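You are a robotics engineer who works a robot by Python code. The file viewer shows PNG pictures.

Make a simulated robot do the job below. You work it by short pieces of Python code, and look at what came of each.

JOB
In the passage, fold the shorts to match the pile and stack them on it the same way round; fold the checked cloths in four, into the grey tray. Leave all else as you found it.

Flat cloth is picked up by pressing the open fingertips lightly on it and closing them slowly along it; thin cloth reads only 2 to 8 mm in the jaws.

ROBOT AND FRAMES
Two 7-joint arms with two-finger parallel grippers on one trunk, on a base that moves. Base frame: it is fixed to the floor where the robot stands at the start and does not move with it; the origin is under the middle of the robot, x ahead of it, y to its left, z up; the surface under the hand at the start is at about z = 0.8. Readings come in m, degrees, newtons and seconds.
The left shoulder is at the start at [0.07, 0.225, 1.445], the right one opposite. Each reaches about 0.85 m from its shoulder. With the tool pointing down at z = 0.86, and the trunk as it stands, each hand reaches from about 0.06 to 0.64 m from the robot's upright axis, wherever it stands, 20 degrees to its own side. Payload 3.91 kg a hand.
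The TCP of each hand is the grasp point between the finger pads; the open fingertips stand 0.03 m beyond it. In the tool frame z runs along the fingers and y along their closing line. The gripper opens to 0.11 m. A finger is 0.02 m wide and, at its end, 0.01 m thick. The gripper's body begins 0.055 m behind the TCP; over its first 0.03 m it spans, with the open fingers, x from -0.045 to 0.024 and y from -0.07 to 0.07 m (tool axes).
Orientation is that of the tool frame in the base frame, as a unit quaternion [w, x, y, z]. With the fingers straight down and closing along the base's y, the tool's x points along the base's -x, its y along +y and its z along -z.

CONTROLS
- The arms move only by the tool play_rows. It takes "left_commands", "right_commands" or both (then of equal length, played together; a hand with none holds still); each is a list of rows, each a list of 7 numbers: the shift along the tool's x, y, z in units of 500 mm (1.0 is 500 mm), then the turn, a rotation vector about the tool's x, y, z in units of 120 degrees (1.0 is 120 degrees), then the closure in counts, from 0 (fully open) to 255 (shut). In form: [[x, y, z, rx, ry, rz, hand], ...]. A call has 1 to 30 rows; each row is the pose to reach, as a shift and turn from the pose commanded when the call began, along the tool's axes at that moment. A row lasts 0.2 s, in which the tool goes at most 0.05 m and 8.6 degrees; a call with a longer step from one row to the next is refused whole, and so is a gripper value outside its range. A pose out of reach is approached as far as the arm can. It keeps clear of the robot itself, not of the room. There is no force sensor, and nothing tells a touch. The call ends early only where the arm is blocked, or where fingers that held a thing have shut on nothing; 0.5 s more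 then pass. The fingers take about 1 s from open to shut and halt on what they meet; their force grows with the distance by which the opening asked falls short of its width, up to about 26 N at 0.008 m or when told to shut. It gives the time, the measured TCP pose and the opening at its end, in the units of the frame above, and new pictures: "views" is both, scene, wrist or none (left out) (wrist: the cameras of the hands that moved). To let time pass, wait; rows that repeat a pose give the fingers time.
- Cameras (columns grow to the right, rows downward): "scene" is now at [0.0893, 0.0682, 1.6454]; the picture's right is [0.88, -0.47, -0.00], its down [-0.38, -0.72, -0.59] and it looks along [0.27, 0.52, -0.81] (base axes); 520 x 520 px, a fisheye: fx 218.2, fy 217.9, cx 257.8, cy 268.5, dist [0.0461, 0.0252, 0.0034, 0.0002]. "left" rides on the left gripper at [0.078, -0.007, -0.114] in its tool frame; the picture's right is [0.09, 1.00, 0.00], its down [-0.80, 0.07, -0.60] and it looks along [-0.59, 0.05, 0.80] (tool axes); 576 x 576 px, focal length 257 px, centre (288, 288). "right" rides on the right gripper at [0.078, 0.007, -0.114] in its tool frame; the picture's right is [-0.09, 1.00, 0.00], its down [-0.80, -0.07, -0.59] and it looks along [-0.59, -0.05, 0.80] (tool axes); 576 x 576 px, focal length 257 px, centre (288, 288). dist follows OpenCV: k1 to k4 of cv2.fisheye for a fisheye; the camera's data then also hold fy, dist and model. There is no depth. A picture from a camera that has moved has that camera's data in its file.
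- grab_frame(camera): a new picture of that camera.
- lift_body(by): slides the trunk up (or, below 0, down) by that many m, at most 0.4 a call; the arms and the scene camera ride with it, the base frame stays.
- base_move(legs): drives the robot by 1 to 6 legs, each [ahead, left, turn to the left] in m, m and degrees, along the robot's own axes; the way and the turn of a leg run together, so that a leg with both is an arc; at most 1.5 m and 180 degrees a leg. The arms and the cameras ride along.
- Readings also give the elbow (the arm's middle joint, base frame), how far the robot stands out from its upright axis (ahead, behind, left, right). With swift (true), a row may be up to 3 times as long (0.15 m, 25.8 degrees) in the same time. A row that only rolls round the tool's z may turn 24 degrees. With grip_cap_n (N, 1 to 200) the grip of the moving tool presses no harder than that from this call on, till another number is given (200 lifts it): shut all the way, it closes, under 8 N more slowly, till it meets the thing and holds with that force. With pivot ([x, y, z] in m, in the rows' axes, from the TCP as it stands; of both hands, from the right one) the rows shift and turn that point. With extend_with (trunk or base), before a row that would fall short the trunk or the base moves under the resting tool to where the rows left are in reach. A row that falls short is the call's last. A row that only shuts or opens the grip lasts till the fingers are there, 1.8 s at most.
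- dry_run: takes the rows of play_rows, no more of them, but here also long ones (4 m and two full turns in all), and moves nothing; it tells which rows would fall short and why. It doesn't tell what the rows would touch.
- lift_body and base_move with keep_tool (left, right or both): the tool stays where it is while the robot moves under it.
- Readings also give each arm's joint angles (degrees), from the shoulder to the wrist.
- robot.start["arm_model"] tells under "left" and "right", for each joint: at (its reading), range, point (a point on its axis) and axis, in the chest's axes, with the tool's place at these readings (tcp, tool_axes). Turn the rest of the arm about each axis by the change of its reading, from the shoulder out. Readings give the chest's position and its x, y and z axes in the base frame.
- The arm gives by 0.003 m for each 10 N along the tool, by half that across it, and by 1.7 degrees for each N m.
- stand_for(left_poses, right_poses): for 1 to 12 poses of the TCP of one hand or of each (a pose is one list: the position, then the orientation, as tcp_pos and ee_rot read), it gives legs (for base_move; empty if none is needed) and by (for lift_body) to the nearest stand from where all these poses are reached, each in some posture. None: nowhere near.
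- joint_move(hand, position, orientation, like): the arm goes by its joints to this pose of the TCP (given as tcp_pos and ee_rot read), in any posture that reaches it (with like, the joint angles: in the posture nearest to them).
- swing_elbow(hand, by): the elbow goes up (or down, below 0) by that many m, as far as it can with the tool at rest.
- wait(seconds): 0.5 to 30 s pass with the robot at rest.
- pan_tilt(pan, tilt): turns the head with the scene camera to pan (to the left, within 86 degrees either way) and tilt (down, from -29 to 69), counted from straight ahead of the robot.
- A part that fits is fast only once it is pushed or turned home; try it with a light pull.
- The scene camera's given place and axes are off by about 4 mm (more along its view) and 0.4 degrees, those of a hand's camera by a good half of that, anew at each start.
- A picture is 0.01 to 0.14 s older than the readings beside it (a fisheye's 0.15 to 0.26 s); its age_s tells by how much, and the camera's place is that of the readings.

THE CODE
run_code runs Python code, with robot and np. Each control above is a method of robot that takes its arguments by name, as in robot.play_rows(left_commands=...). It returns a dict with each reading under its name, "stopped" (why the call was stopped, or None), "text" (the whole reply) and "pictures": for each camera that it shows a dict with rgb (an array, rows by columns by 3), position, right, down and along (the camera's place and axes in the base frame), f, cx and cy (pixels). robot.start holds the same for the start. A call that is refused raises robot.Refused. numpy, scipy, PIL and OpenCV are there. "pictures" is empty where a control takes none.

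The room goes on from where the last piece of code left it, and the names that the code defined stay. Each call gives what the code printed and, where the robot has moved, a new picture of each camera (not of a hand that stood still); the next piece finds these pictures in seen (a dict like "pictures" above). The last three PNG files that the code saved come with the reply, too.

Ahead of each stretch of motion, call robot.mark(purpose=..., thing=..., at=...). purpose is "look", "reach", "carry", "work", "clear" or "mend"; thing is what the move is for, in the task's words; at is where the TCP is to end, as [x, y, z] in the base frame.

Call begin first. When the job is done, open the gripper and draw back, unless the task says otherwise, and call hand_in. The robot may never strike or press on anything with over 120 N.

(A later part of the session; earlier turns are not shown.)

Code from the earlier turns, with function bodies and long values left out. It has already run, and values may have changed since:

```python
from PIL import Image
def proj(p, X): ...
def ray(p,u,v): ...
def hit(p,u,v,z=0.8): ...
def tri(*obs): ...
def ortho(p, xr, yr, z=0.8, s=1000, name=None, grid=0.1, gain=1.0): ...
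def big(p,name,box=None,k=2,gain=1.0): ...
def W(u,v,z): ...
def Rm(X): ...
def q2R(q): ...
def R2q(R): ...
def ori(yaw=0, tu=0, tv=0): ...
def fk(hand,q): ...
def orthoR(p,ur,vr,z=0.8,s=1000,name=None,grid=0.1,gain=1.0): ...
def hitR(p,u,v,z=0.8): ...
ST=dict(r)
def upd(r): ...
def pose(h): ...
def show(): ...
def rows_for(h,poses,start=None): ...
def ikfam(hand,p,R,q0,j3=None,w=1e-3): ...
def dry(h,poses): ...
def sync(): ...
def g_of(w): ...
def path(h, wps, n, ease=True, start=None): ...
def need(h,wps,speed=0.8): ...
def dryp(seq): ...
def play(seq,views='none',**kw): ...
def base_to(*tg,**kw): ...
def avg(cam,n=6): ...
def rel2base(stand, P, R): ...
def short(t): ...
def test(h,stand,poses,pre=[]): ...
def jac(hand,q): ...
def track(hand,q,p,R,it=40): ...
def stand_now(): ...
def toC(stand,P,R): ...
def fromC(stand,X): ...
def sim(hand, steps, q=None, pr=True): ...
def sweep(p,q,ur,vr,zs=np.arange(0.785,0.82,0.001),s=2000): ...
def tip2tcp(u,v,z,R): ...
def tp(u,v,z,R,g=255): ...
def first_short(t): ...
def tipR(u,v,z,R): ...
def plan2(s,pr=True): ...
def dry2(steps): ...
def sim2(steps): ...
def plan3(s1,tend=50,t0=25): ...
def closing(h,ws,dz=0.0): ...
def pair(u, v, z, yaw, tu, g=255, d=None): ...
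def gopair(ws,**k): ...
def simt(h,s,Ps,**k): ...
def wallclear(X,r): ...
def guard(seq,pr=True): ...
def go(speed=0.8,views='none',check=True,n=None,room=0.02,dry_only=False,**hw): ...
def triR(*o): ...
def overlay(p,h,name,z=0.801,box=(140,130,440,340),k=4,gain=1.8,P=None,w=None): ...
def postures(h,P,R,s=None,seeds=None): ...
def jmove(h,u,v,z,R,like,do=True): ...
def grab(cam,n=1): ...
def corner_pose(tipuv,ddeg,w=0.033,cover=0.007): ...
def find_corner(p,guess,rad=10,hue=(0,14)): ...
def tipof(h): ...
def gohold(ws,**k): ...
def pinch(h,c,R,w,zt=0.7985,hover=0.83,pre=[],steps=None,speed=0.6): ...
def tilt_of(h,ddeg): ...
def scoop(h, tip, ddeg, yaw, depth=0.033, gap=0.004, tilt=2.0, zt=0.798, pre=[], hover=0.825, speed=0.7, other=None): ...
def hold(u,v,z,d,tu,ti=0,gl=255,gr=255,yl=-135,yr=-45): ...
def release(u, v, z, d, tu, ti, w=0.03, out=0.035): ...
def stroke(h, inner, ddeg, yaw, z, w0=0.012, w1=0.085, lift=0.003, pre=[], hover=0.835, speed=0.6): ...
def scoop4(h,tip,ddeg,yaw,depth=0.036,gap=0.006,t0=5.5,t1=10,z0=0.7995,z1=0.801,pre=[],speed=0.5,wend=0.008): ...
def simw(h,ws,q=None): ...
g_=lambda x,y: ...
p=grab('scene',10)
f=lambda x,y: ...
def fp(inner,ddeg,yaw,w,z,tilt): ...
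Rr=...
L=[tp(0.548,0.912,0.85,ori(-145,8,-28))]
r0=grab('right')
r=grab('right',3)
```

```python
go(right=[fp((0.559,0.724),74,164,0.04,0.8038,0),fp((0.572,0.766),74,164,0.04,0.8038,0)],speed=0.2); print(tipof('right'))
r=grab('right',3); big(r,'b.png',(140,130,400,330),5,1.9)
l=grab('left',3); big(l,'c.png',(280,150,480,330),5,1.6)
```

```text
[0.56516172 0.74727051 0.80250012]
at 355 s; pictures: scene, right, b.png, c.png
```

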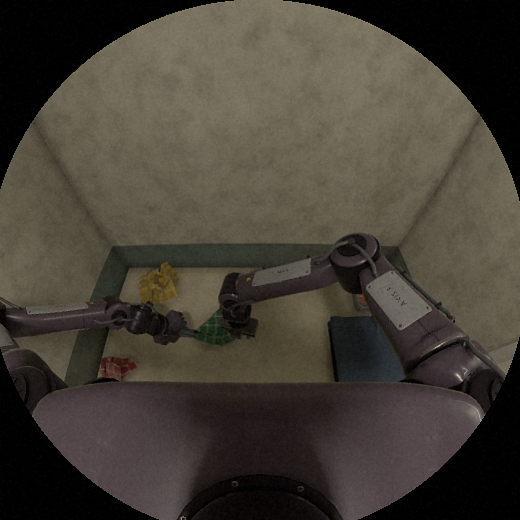

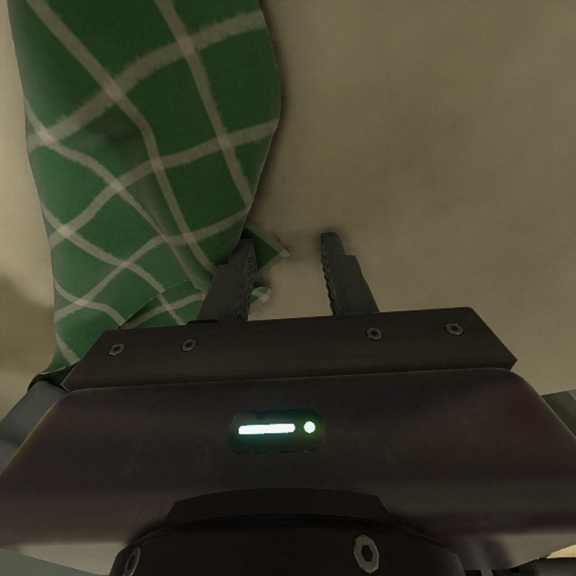

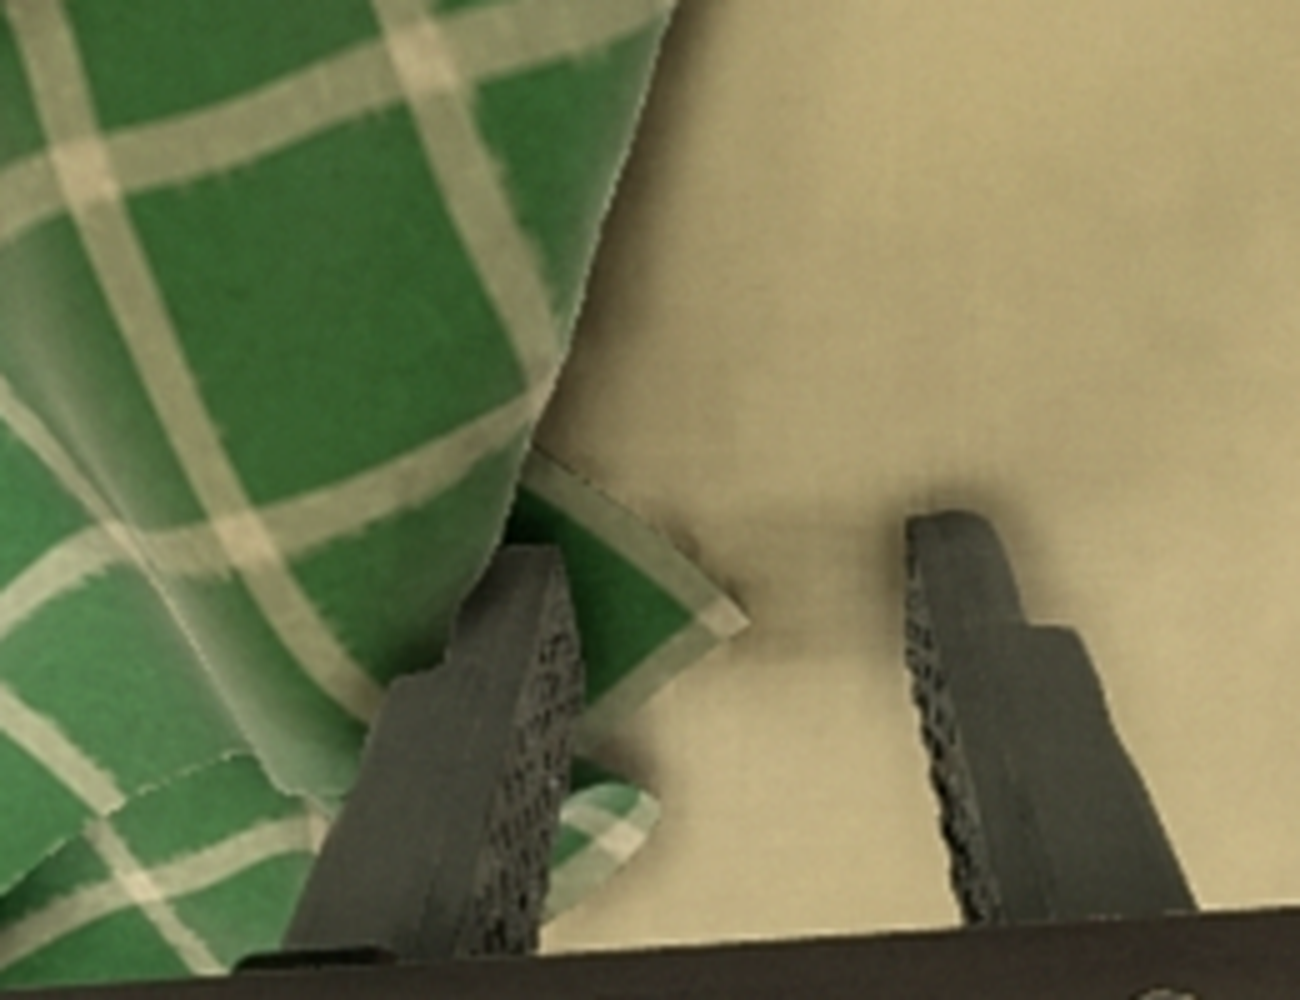

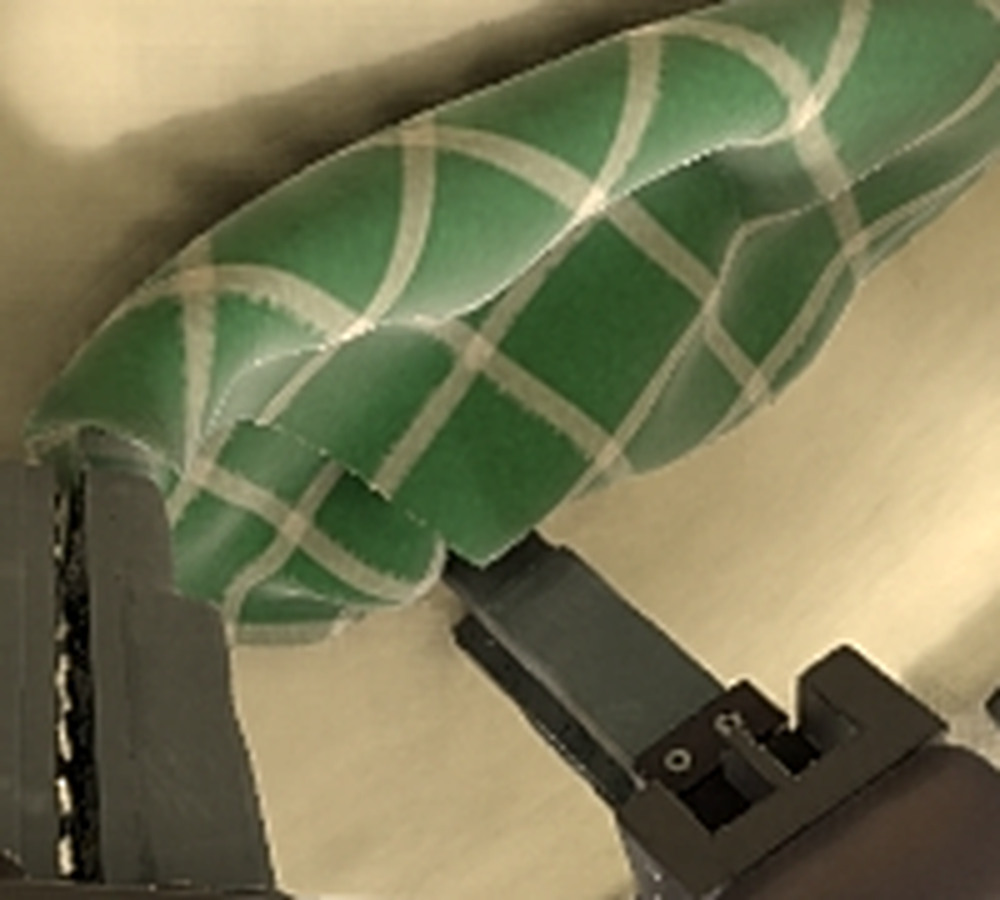

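```python
def close_on(h,inner,ddeg,yaw,w,zt=0.798,tilt=2.0):
    rows=[fp(inner,ddeg,yaw,x,zt,tilt) for x in np.linspace(w,0.012,int((w-0.012)/0.0035)+1)]
    e=fp(inner,ddeg,yaw,0.003,zt,tilt); rows+=[(e[0],e[1],255)]*2
    play({h:rows}); print('opening',ST[h+'_opening'],tipof(h).round(4))
go(right=[fp((0.572,0.766),74,164,0.04,0.8065,0),fp((0.5745,0.776),74,164,0.04,0.8065,0),fp((0.5745,0.776),74,164,0.04,0.798,2)],speed=0.2)
r0=grab('right'); print(hitR(r0,290,255,0.802))
close_on('right',(0.5745,0.776),74,164,0.04)
r=grab('right',2)
Image.fromarray(np.clip(np.hstack([r0['rgb'][130:330,140:400],r['rgb'][130:330,140:400]])*1.9,0,255).astype(np.uint8)).resize((1560,600),Image.LANCZOS).save('b.png')
```

```text
[0.56450467 0.75779247 0.802     ]
opening 0.0027 [0.5735 0.7743 0.801 ]
at 358 s; pictures: scene, right, b.png
```

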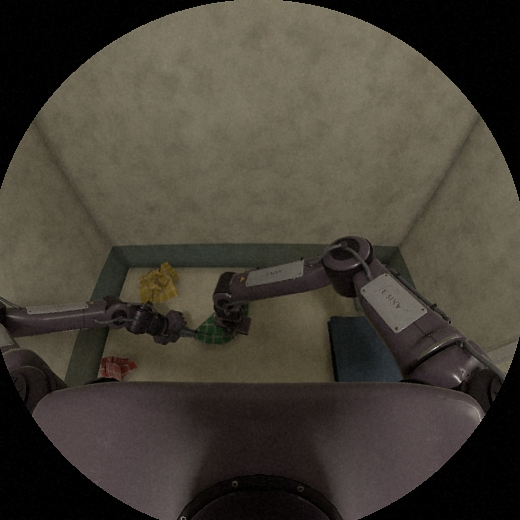

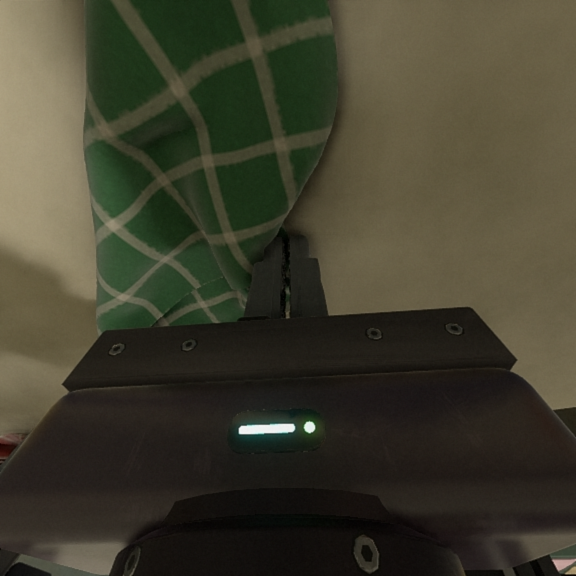

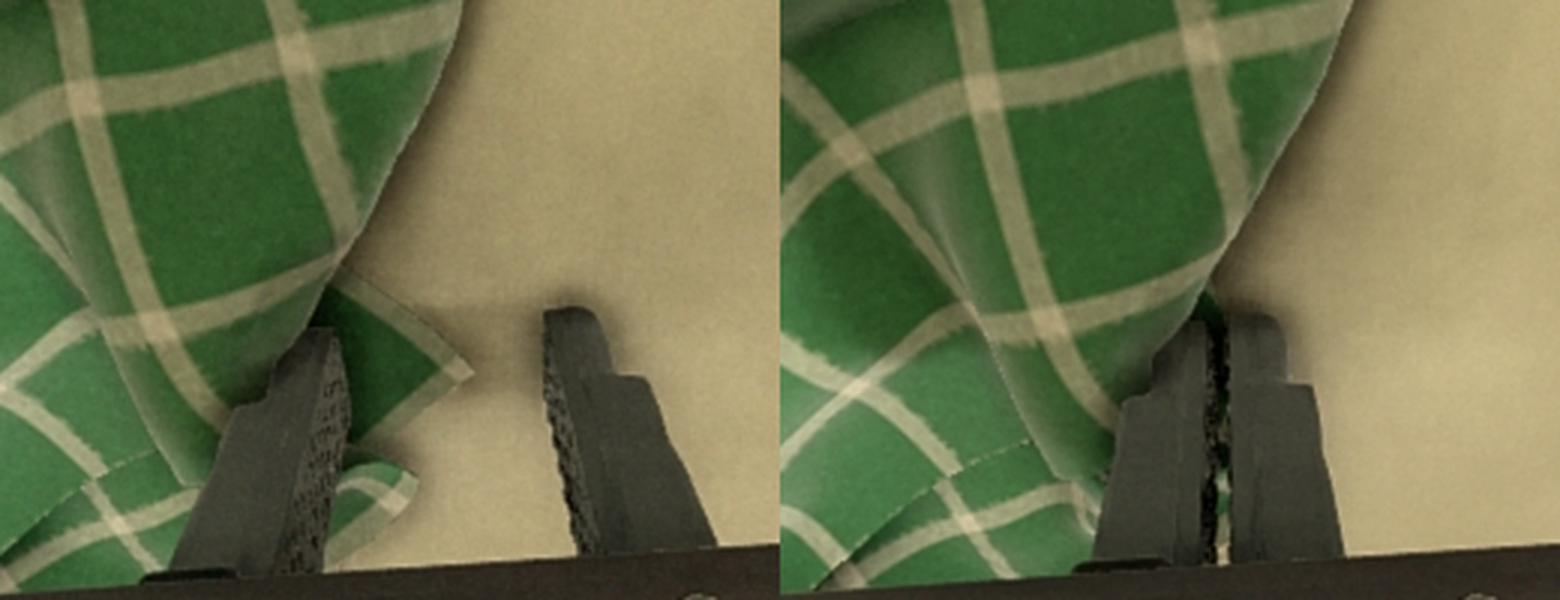

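```python
def hold(u,v,z,d,tu,ti=0,gl=255,gr=255,yl=-135,yr=135):
    return tp(u,v+d/2,z,ori(yl,tu,-ti),gl),tp(u,v-d/2,z,ori(yr,tu,ti),gr)
robot.mark(purpose='work',thing='green checked cloth',at=list(W(0.585,0.645,1.12)))
a=hold(0.585,0.72,0.97,0.205,12,12); b=hold(0.585,0.645,1.095,0.218,18,12)
L=[tp(0.555,0.905,0.87,ori(-143,8,-25)),a[0],b[0]]; Rr=[tp(0.565,0.735,0.845,ori(155,3,5)),a[1],b[1]]
simw('left',L); simw('right',Rr); go(left=L,right=Rr,dry_only=True)
go(left=L,right=Rr,speed=0.55); show()
p=grab('scene',4); p=grab('scene',4); big(p,'a.png',(190,215,350,345),7,1.7)
l=grab('left'); r=grab('right')
Image.fromarray(np.clip(np.hstack([l['rgb'][:340],r['rgb'][:340]]).astype(float)*1.5,0,255).astype(np.uint8)).resize((1612,476)).save('b.png')
```

```text
left [0.551 0.918 0.897] q [  74   73 -120  114  -28   -4  -23] err 0.000 elbow [0.37 1.2  1.32] wrist [0.52 1.03 1.14]
  left [0.579 0.829 0.999] q [  87   56 -110  127  -56  -21   20] err 0.000 elbow [0.46 1.15 1.34] wrist [0.55 0.89 1.25]
  left [0.576 0.76  1.123] q [101  42 -97 136 -74 -12  48] err 0.000 elbow [0.51 1.1  1.4 ] wrist [0.51 0.81 1.38]
  right [0.563 0.732 0.875] q [  75    5 -116   90  -57  -17   18] err 0.000 elbow [0.56 0.45 1.27] wrist [0.57 0.71 1.14]
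  right [0.579 0.611 0.999] q [  89   40 -111  123  -58  -22   32] err 0.000 elbow [0.51 0.28 1.34] wrist [0.55 0.55 1.25]
  right [0.576 0.53  1.123] q [ 106   64 -103  140  -70   -8   30] err 0.000 elbow [0.41 0.2  1.39] wrist [0.5  0.47 1.37]
   left least wall room 0.044 elbow row 0 end q [101  42 -97 136 -74 -12  48]
   right least wall room 0.035 elbow row 11 end q [ 106   64 -103  140  -70   -8   30]
every row is in reach
left room [0.5748 0.7593 1.1213] z [ 0.31 -0.2  -0.93] x [0.7  0.71 0.07] open 0.0018 elbow [0.51 1.1  1.41] [103.4, 41.2, -99.1, 136.2, -72.1, -12.3, 49.2]
right room [0.5752 0.5307 1.122 ] z [ 0.31  0.21 -0.93] x [ 0.7  -0.71  0.07] open 0.0019 elbow [0.41 0.2  1.39] [107.9, 63.9, -104.9, 141.2, -68.6, -9.0, 30.7]
base [0.201 0.692] -0.4 chest z 1.3541 out [0.41, 0.26, 0.48, 0.55] stopped None t 362.7
at 364 s; pictures: scene, right, left, a.png, b.png
```

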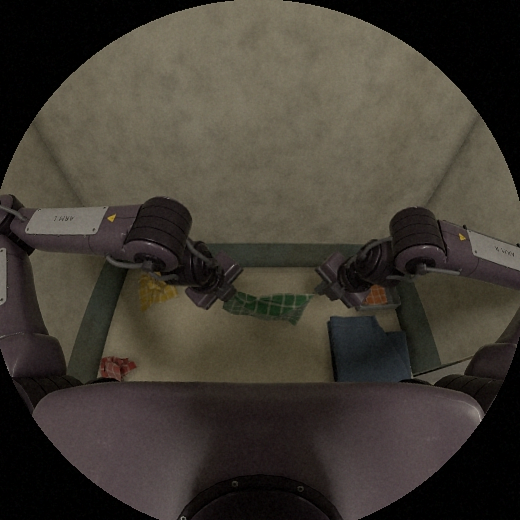

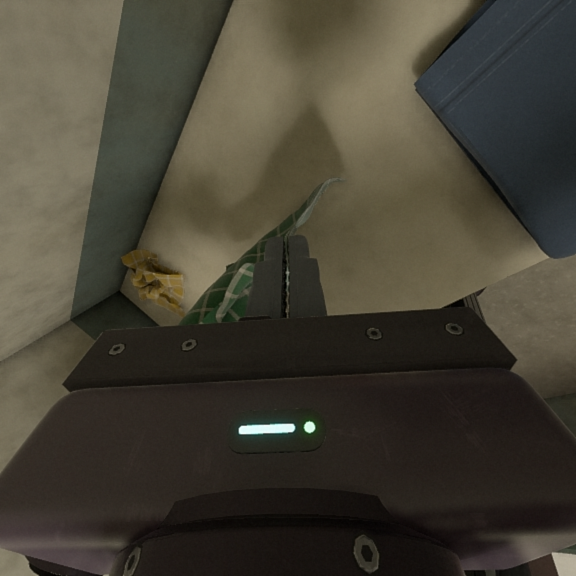

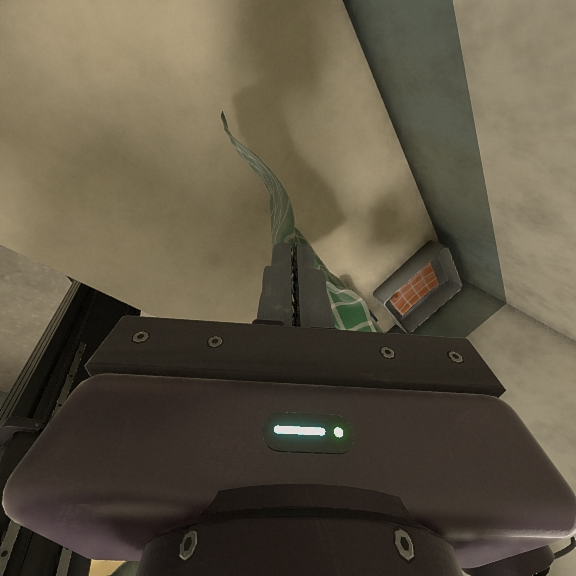

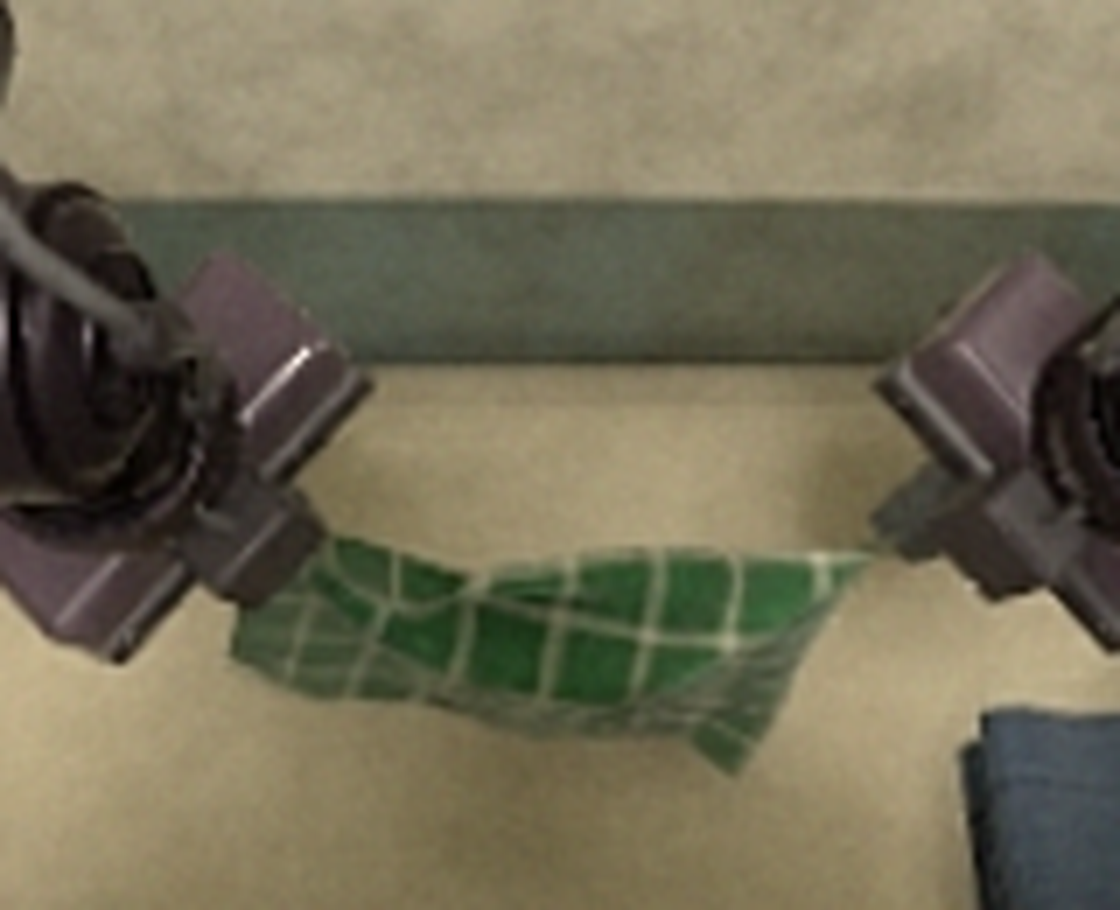

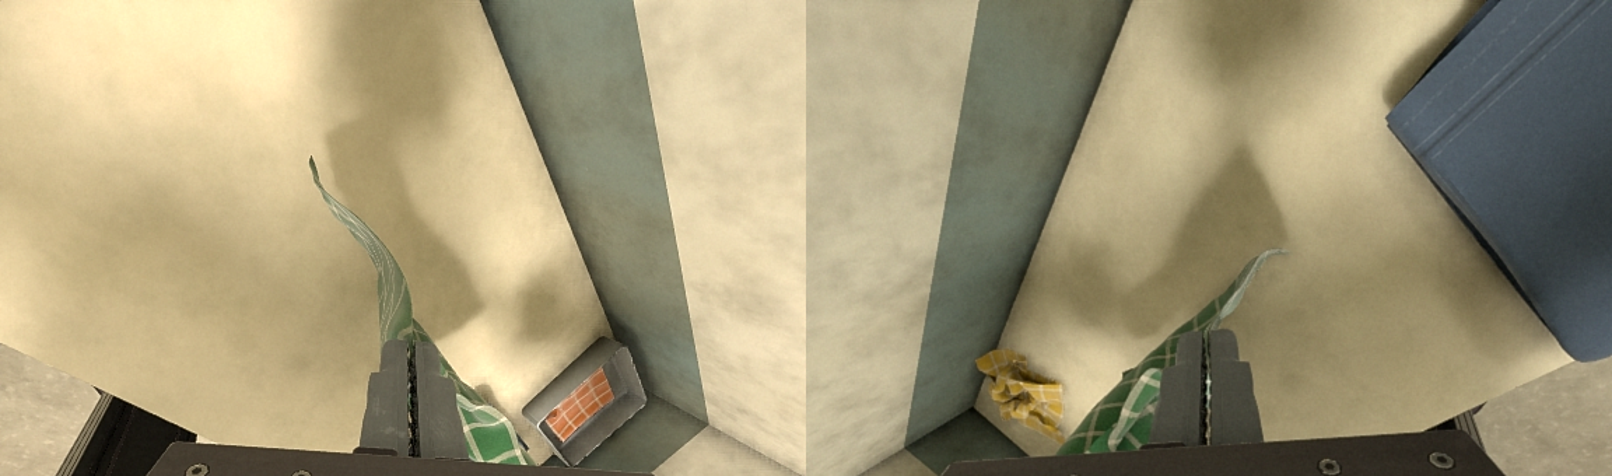

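```python
p=grab('scene',6); l=grab('left',2); r=grab('right',2)
big(p,'a.png',(215,280,325,335),12,2.0)
Image.fromarray(np.clip(np.hstack([l['rgb'][90:340,180:400],r['rgb'][90:340,170:390]]).astype(float)*1.6,0,255).astype(np.uint8)).resize((1760,1000),Image.LANCZOS).save('b.png')
print(triR((l,222,112),(p,223.1,308.6))); print(triR((r,342,180),(p,295,325.3))); print(tipof('left'),tipof('right'))
```

```text
(array([0.639 , 0.8083, 0.8625]), [[0.1, 0.2], [-0.1, 0.0]])
(array([0.5904, 0.5579, 0.8257]), [[1.2, 0.1], [-0.3, -0.4]])
[0.58392992 0.75320261 1.09340068] [0.58438758 0.53692726 1.09413724]
at 364 s; pictures: a.png, b.png
```

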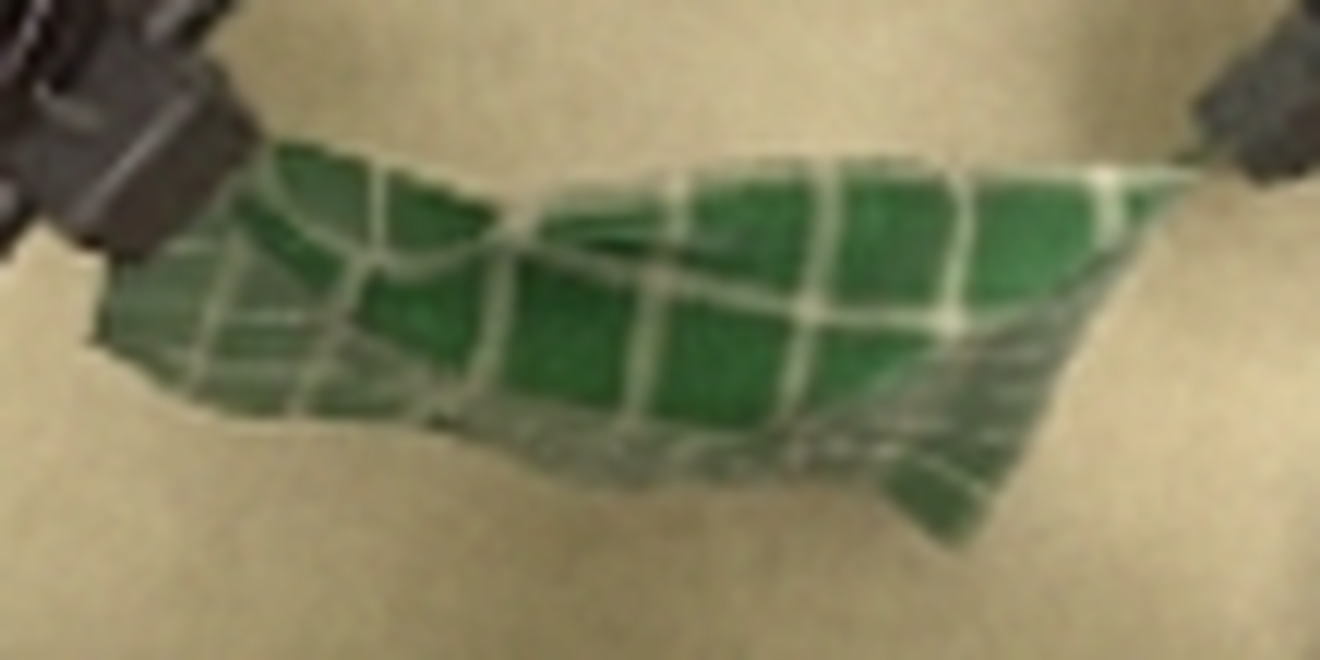

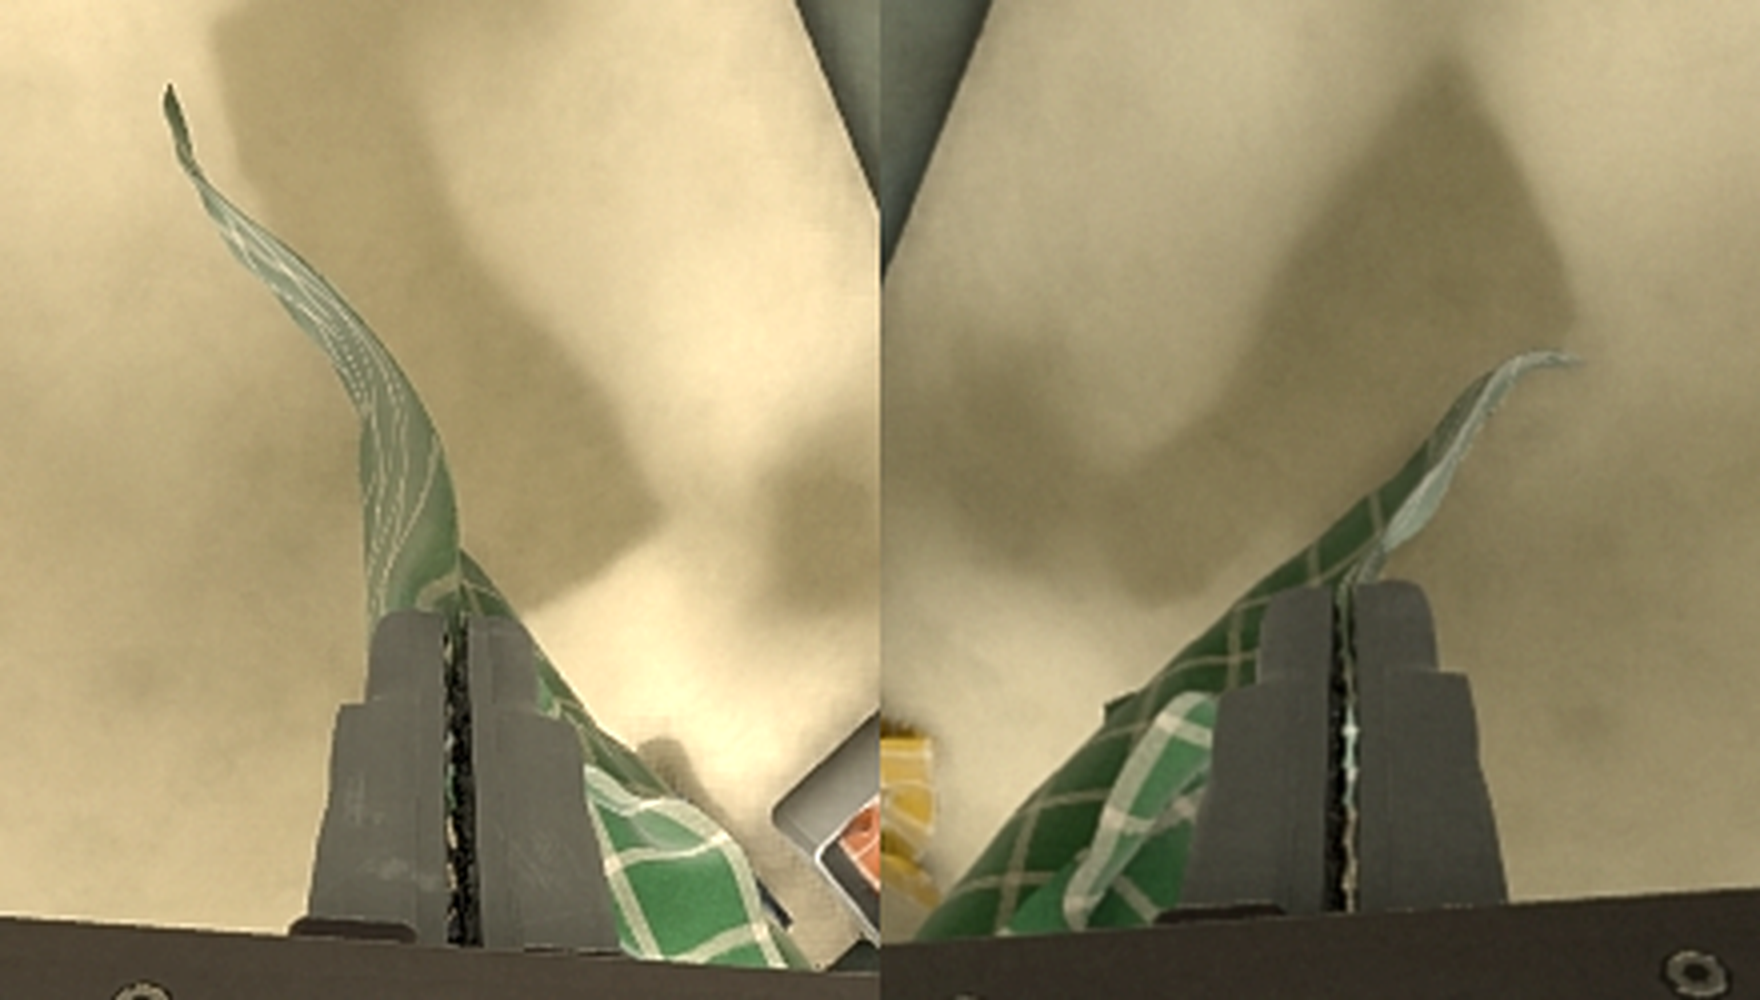

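```python
def holdx(u,v,z,d,tu,ti,du=0,dz=0,gl=255,gr=255,yl=-135,yr=135):
    return tp(u+du,v+d/2,z+dz,ori(yl,tu,-ti),gl),tp(u,v-d/2,z,ori(yr,tu,ti),gr)
def gox(ws,**k):
    ps=[holdx(*w) for w in ws]; return go(left=[p[0] for p in ps],right=[p[1] for p in ps],**k)
a=holdx(0.575,0.64,1.078,0.231,18,14,0,-0.024,yl=-118,yr=120)
go(left=[a[0]],right=[a[1]],speed=0.3); show()
p=grab('scene',3); p=grab('scene',5); l=grab('left',2); r=grab('right',2)
big(p,'a.png',(215,285,325,340),12,2.0)
Image.fromarray(np.clip(np.hstack([l['rgb'][90:340,180:400],r['rgb'][90:340,170:390]]).astype(float)*1.6,0,255).astype(np.uint8)).resize((1760,1000),Image.LANCZOS).save('b.png')
```

```text
left least wall room 0.132 elbow row 8 end q [  97   44 -102  136  -67  -20   61]
   right least wall room 0.020 elbow row 8 end q [ 105   70 -106  142  -65  -11   39]
Traceback (most recent call last):
  File "code135", line 6, in <module>
    go(left=[a[0]],right=[a[1]],speed=0.3); show()
    ~~^^^^^^^^^^^^^^^^^^^^^^^^^^^^^^^^^^^^
  File "code47", line 27, in go
    if c<room: guard(seq); raise RuntimeError('too near a wall')
                           ^^^^^^^^^^^^^^^^^^^^^^^^^^^^^^^^^^^^^
RuntimeError: too near a wall
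at 364 s; pictures: scene
```

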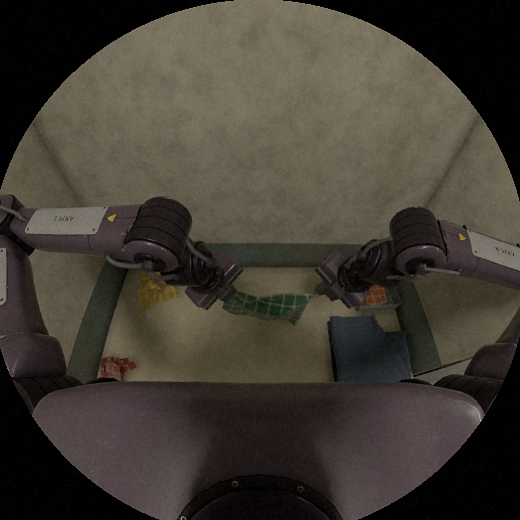

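```python
a=holdx(0.585,0.655,1.078,0.231,16,10,0,-0.024,yl=-120,yr=122)
go(left=[a[0]],right=[a[1]],speed=0.3); show()
p=grab('scene',3); p=grab('scene',5); l=grab('left',2); r=grab('right',2)
big(p,'a.png',(210,285,320,340),12,2.0)
Image.fromarray(np.clip(np.hstack([l['rgb'][90:340,180:400],r['rgb'][90:340,170:390]]).astype(float)*1.6,0,255).astype(np.uint8)).resize((1760,1000),Image.LANCZOS).save('b.png')
```

```text
left room [0.576  0.7749 1.0806] z [ 0.28 -0.17 -0.95] x [ 0.5   0.86 -0.01] open 0.0018 elbow [0.5  1.1  1.38] [97.6, 42.5, -102.4, 133.6, -70.8, -17.2, 58.8]
right room [0.5763 0.5352 1.1048] z [ 0.27  0.17 -0.95] x [ 0.53 -0.85 -0.  ] open 0.0019 elbow [0.43 0.21 1.39] [105.0, 59.7, -105.2, 138.6, -69.6, -10.3, 45.1]
base [0.201 0.692] -0.4 chest z 1.3541 out [0.42, 0.26, 0.48, 0.54] stopped None t 366.5
at 367 s; pictures: scene, right, left, a.png, b.png
```

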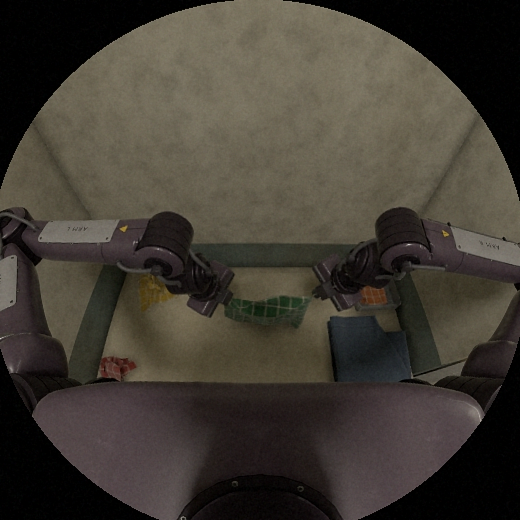

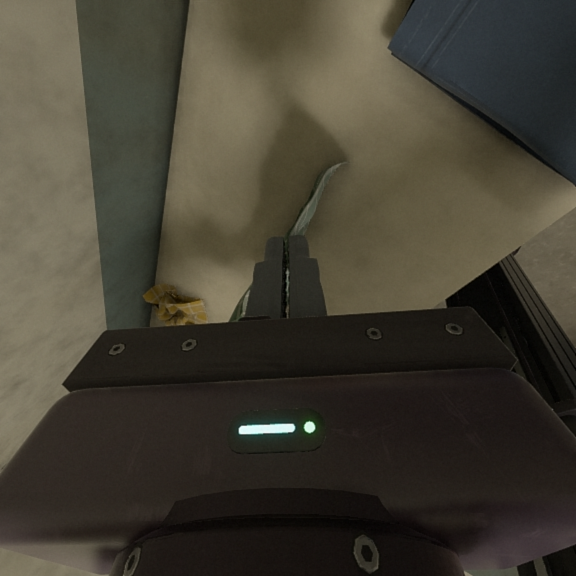

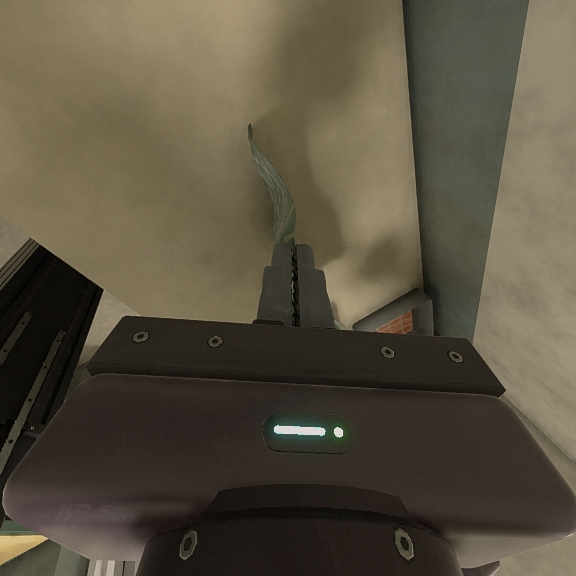

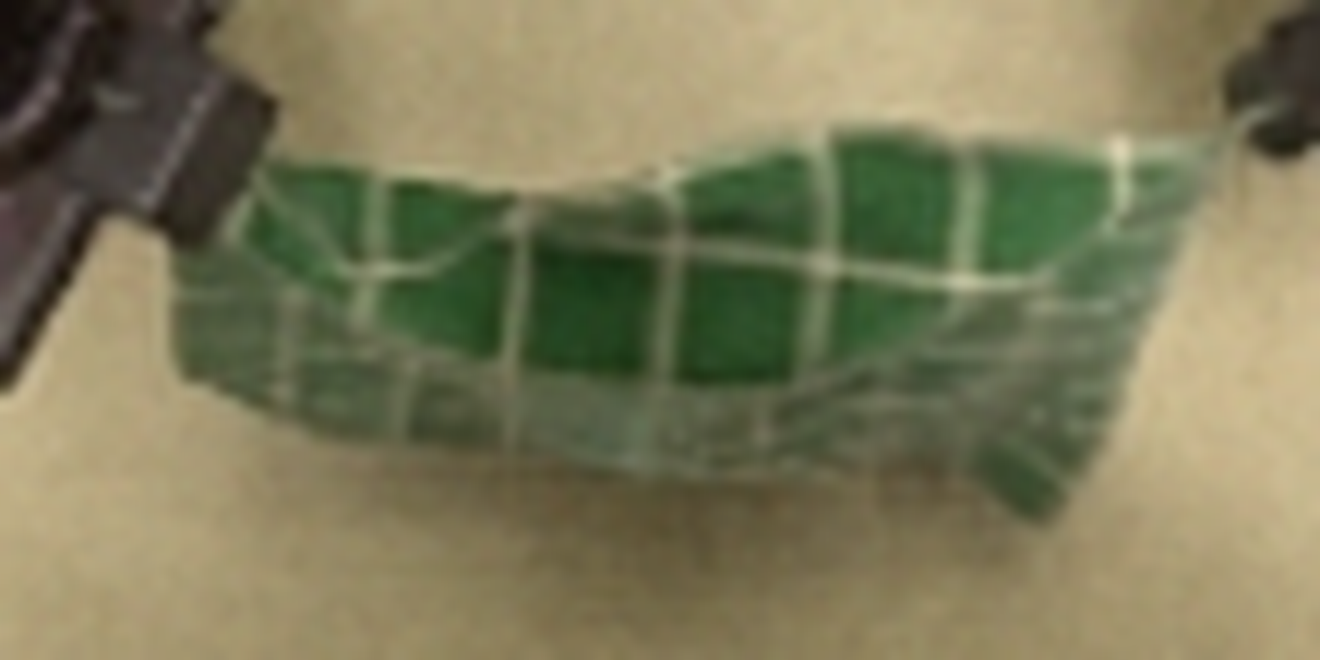

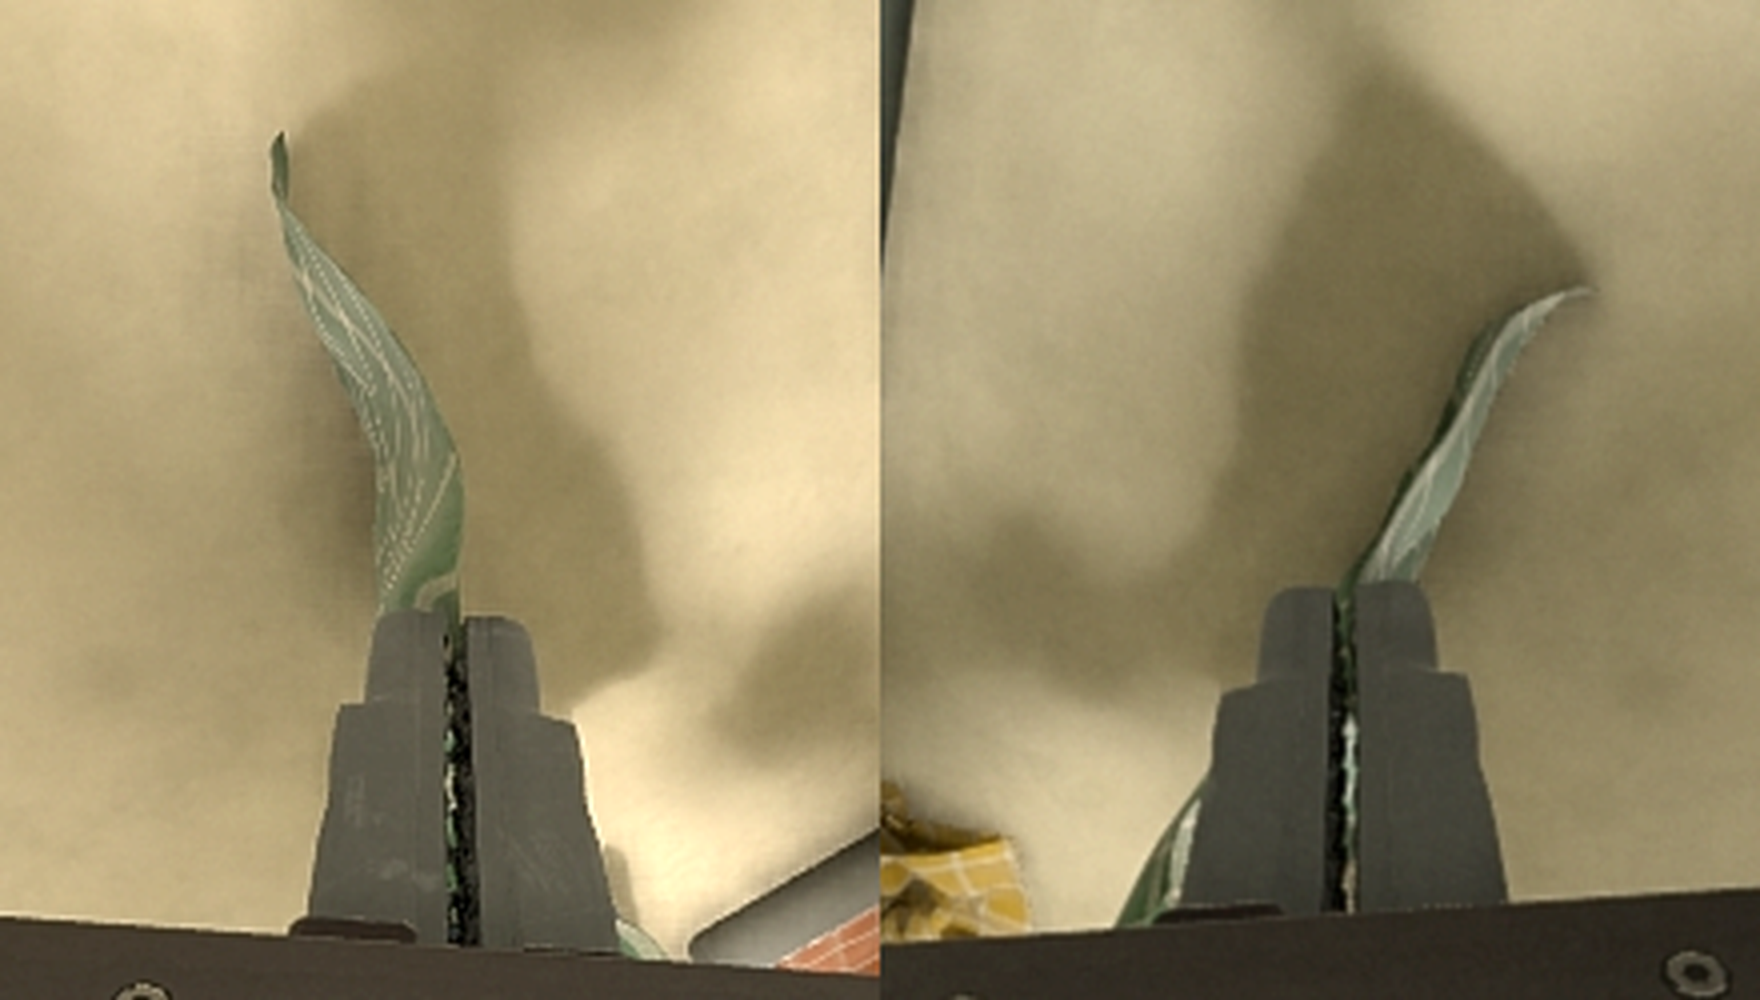

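```python
ws=[(0.625,0.655,1.062,0.235,18,10,0,-0.023,255,255,-122,122),(0.675,0.655,1.035,0.238,24,10,-0.005,-0.022,255,255,-122,122),(0.735,0.655,0.975,0.24,30,10,-0.01,-0.02,255,255,-122,122),(0.79,0.655,0.905,0.24,32,10,-0.012,-0.019,255,255,-122,122)]
gox(ws,dry_only=True); gox(ws,speed=0.45); show()
p=grab('scene',6); orthoR(p,(0.48,0.88),(0.45,0.9),0.801,2200,'a.png',0.02,1.6)
l=grab('left',2); r=grab('right',2)
Image.fromarray(np.clip(np.hstack([l['rgb'][110:340,130:430],r['rgb'][110:340,150:450]]).astype(float)*1.6,0,255).astype(np.uint8)).resize((1680,644),Image.LANCZOS).save('b.png')
```

```text
left least wall room 0.065 hand row 8 end q [  78   32 -116   90  -28  -30   16]
   right least wall room 0.049 elbow row 0 end q [  81   41 -116   92  -27  -24    9]
every row is in reach
left room [0.7617 0.78   0.9092] z [ 0.53 -0.17 -0.83] x [0.49 0.86 0.14] open 0.0018 elbow [0.53 1.06 1.29] [78.1, 31.9, -116.8, 90.4, -27.7, -30.4, 15.7]
right room [0.7742 0.5304 0.9287] z [ 0.52  0.17 -0.83] x [ 0.49 -0.86  0.14] open 0.0019 elbow [0.5  0.28 1.31] [80.8, 41.6, -116.5, 92.7, -26.9, -24.6, 8.8]
base [0.201 0.692] -0.4 chest z 1.3538 out [0.6, 0.26, 0.45, 0.49] stopped None t 370.9
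at 371 s; pictures: scene, right, left, a.png, b.png
```

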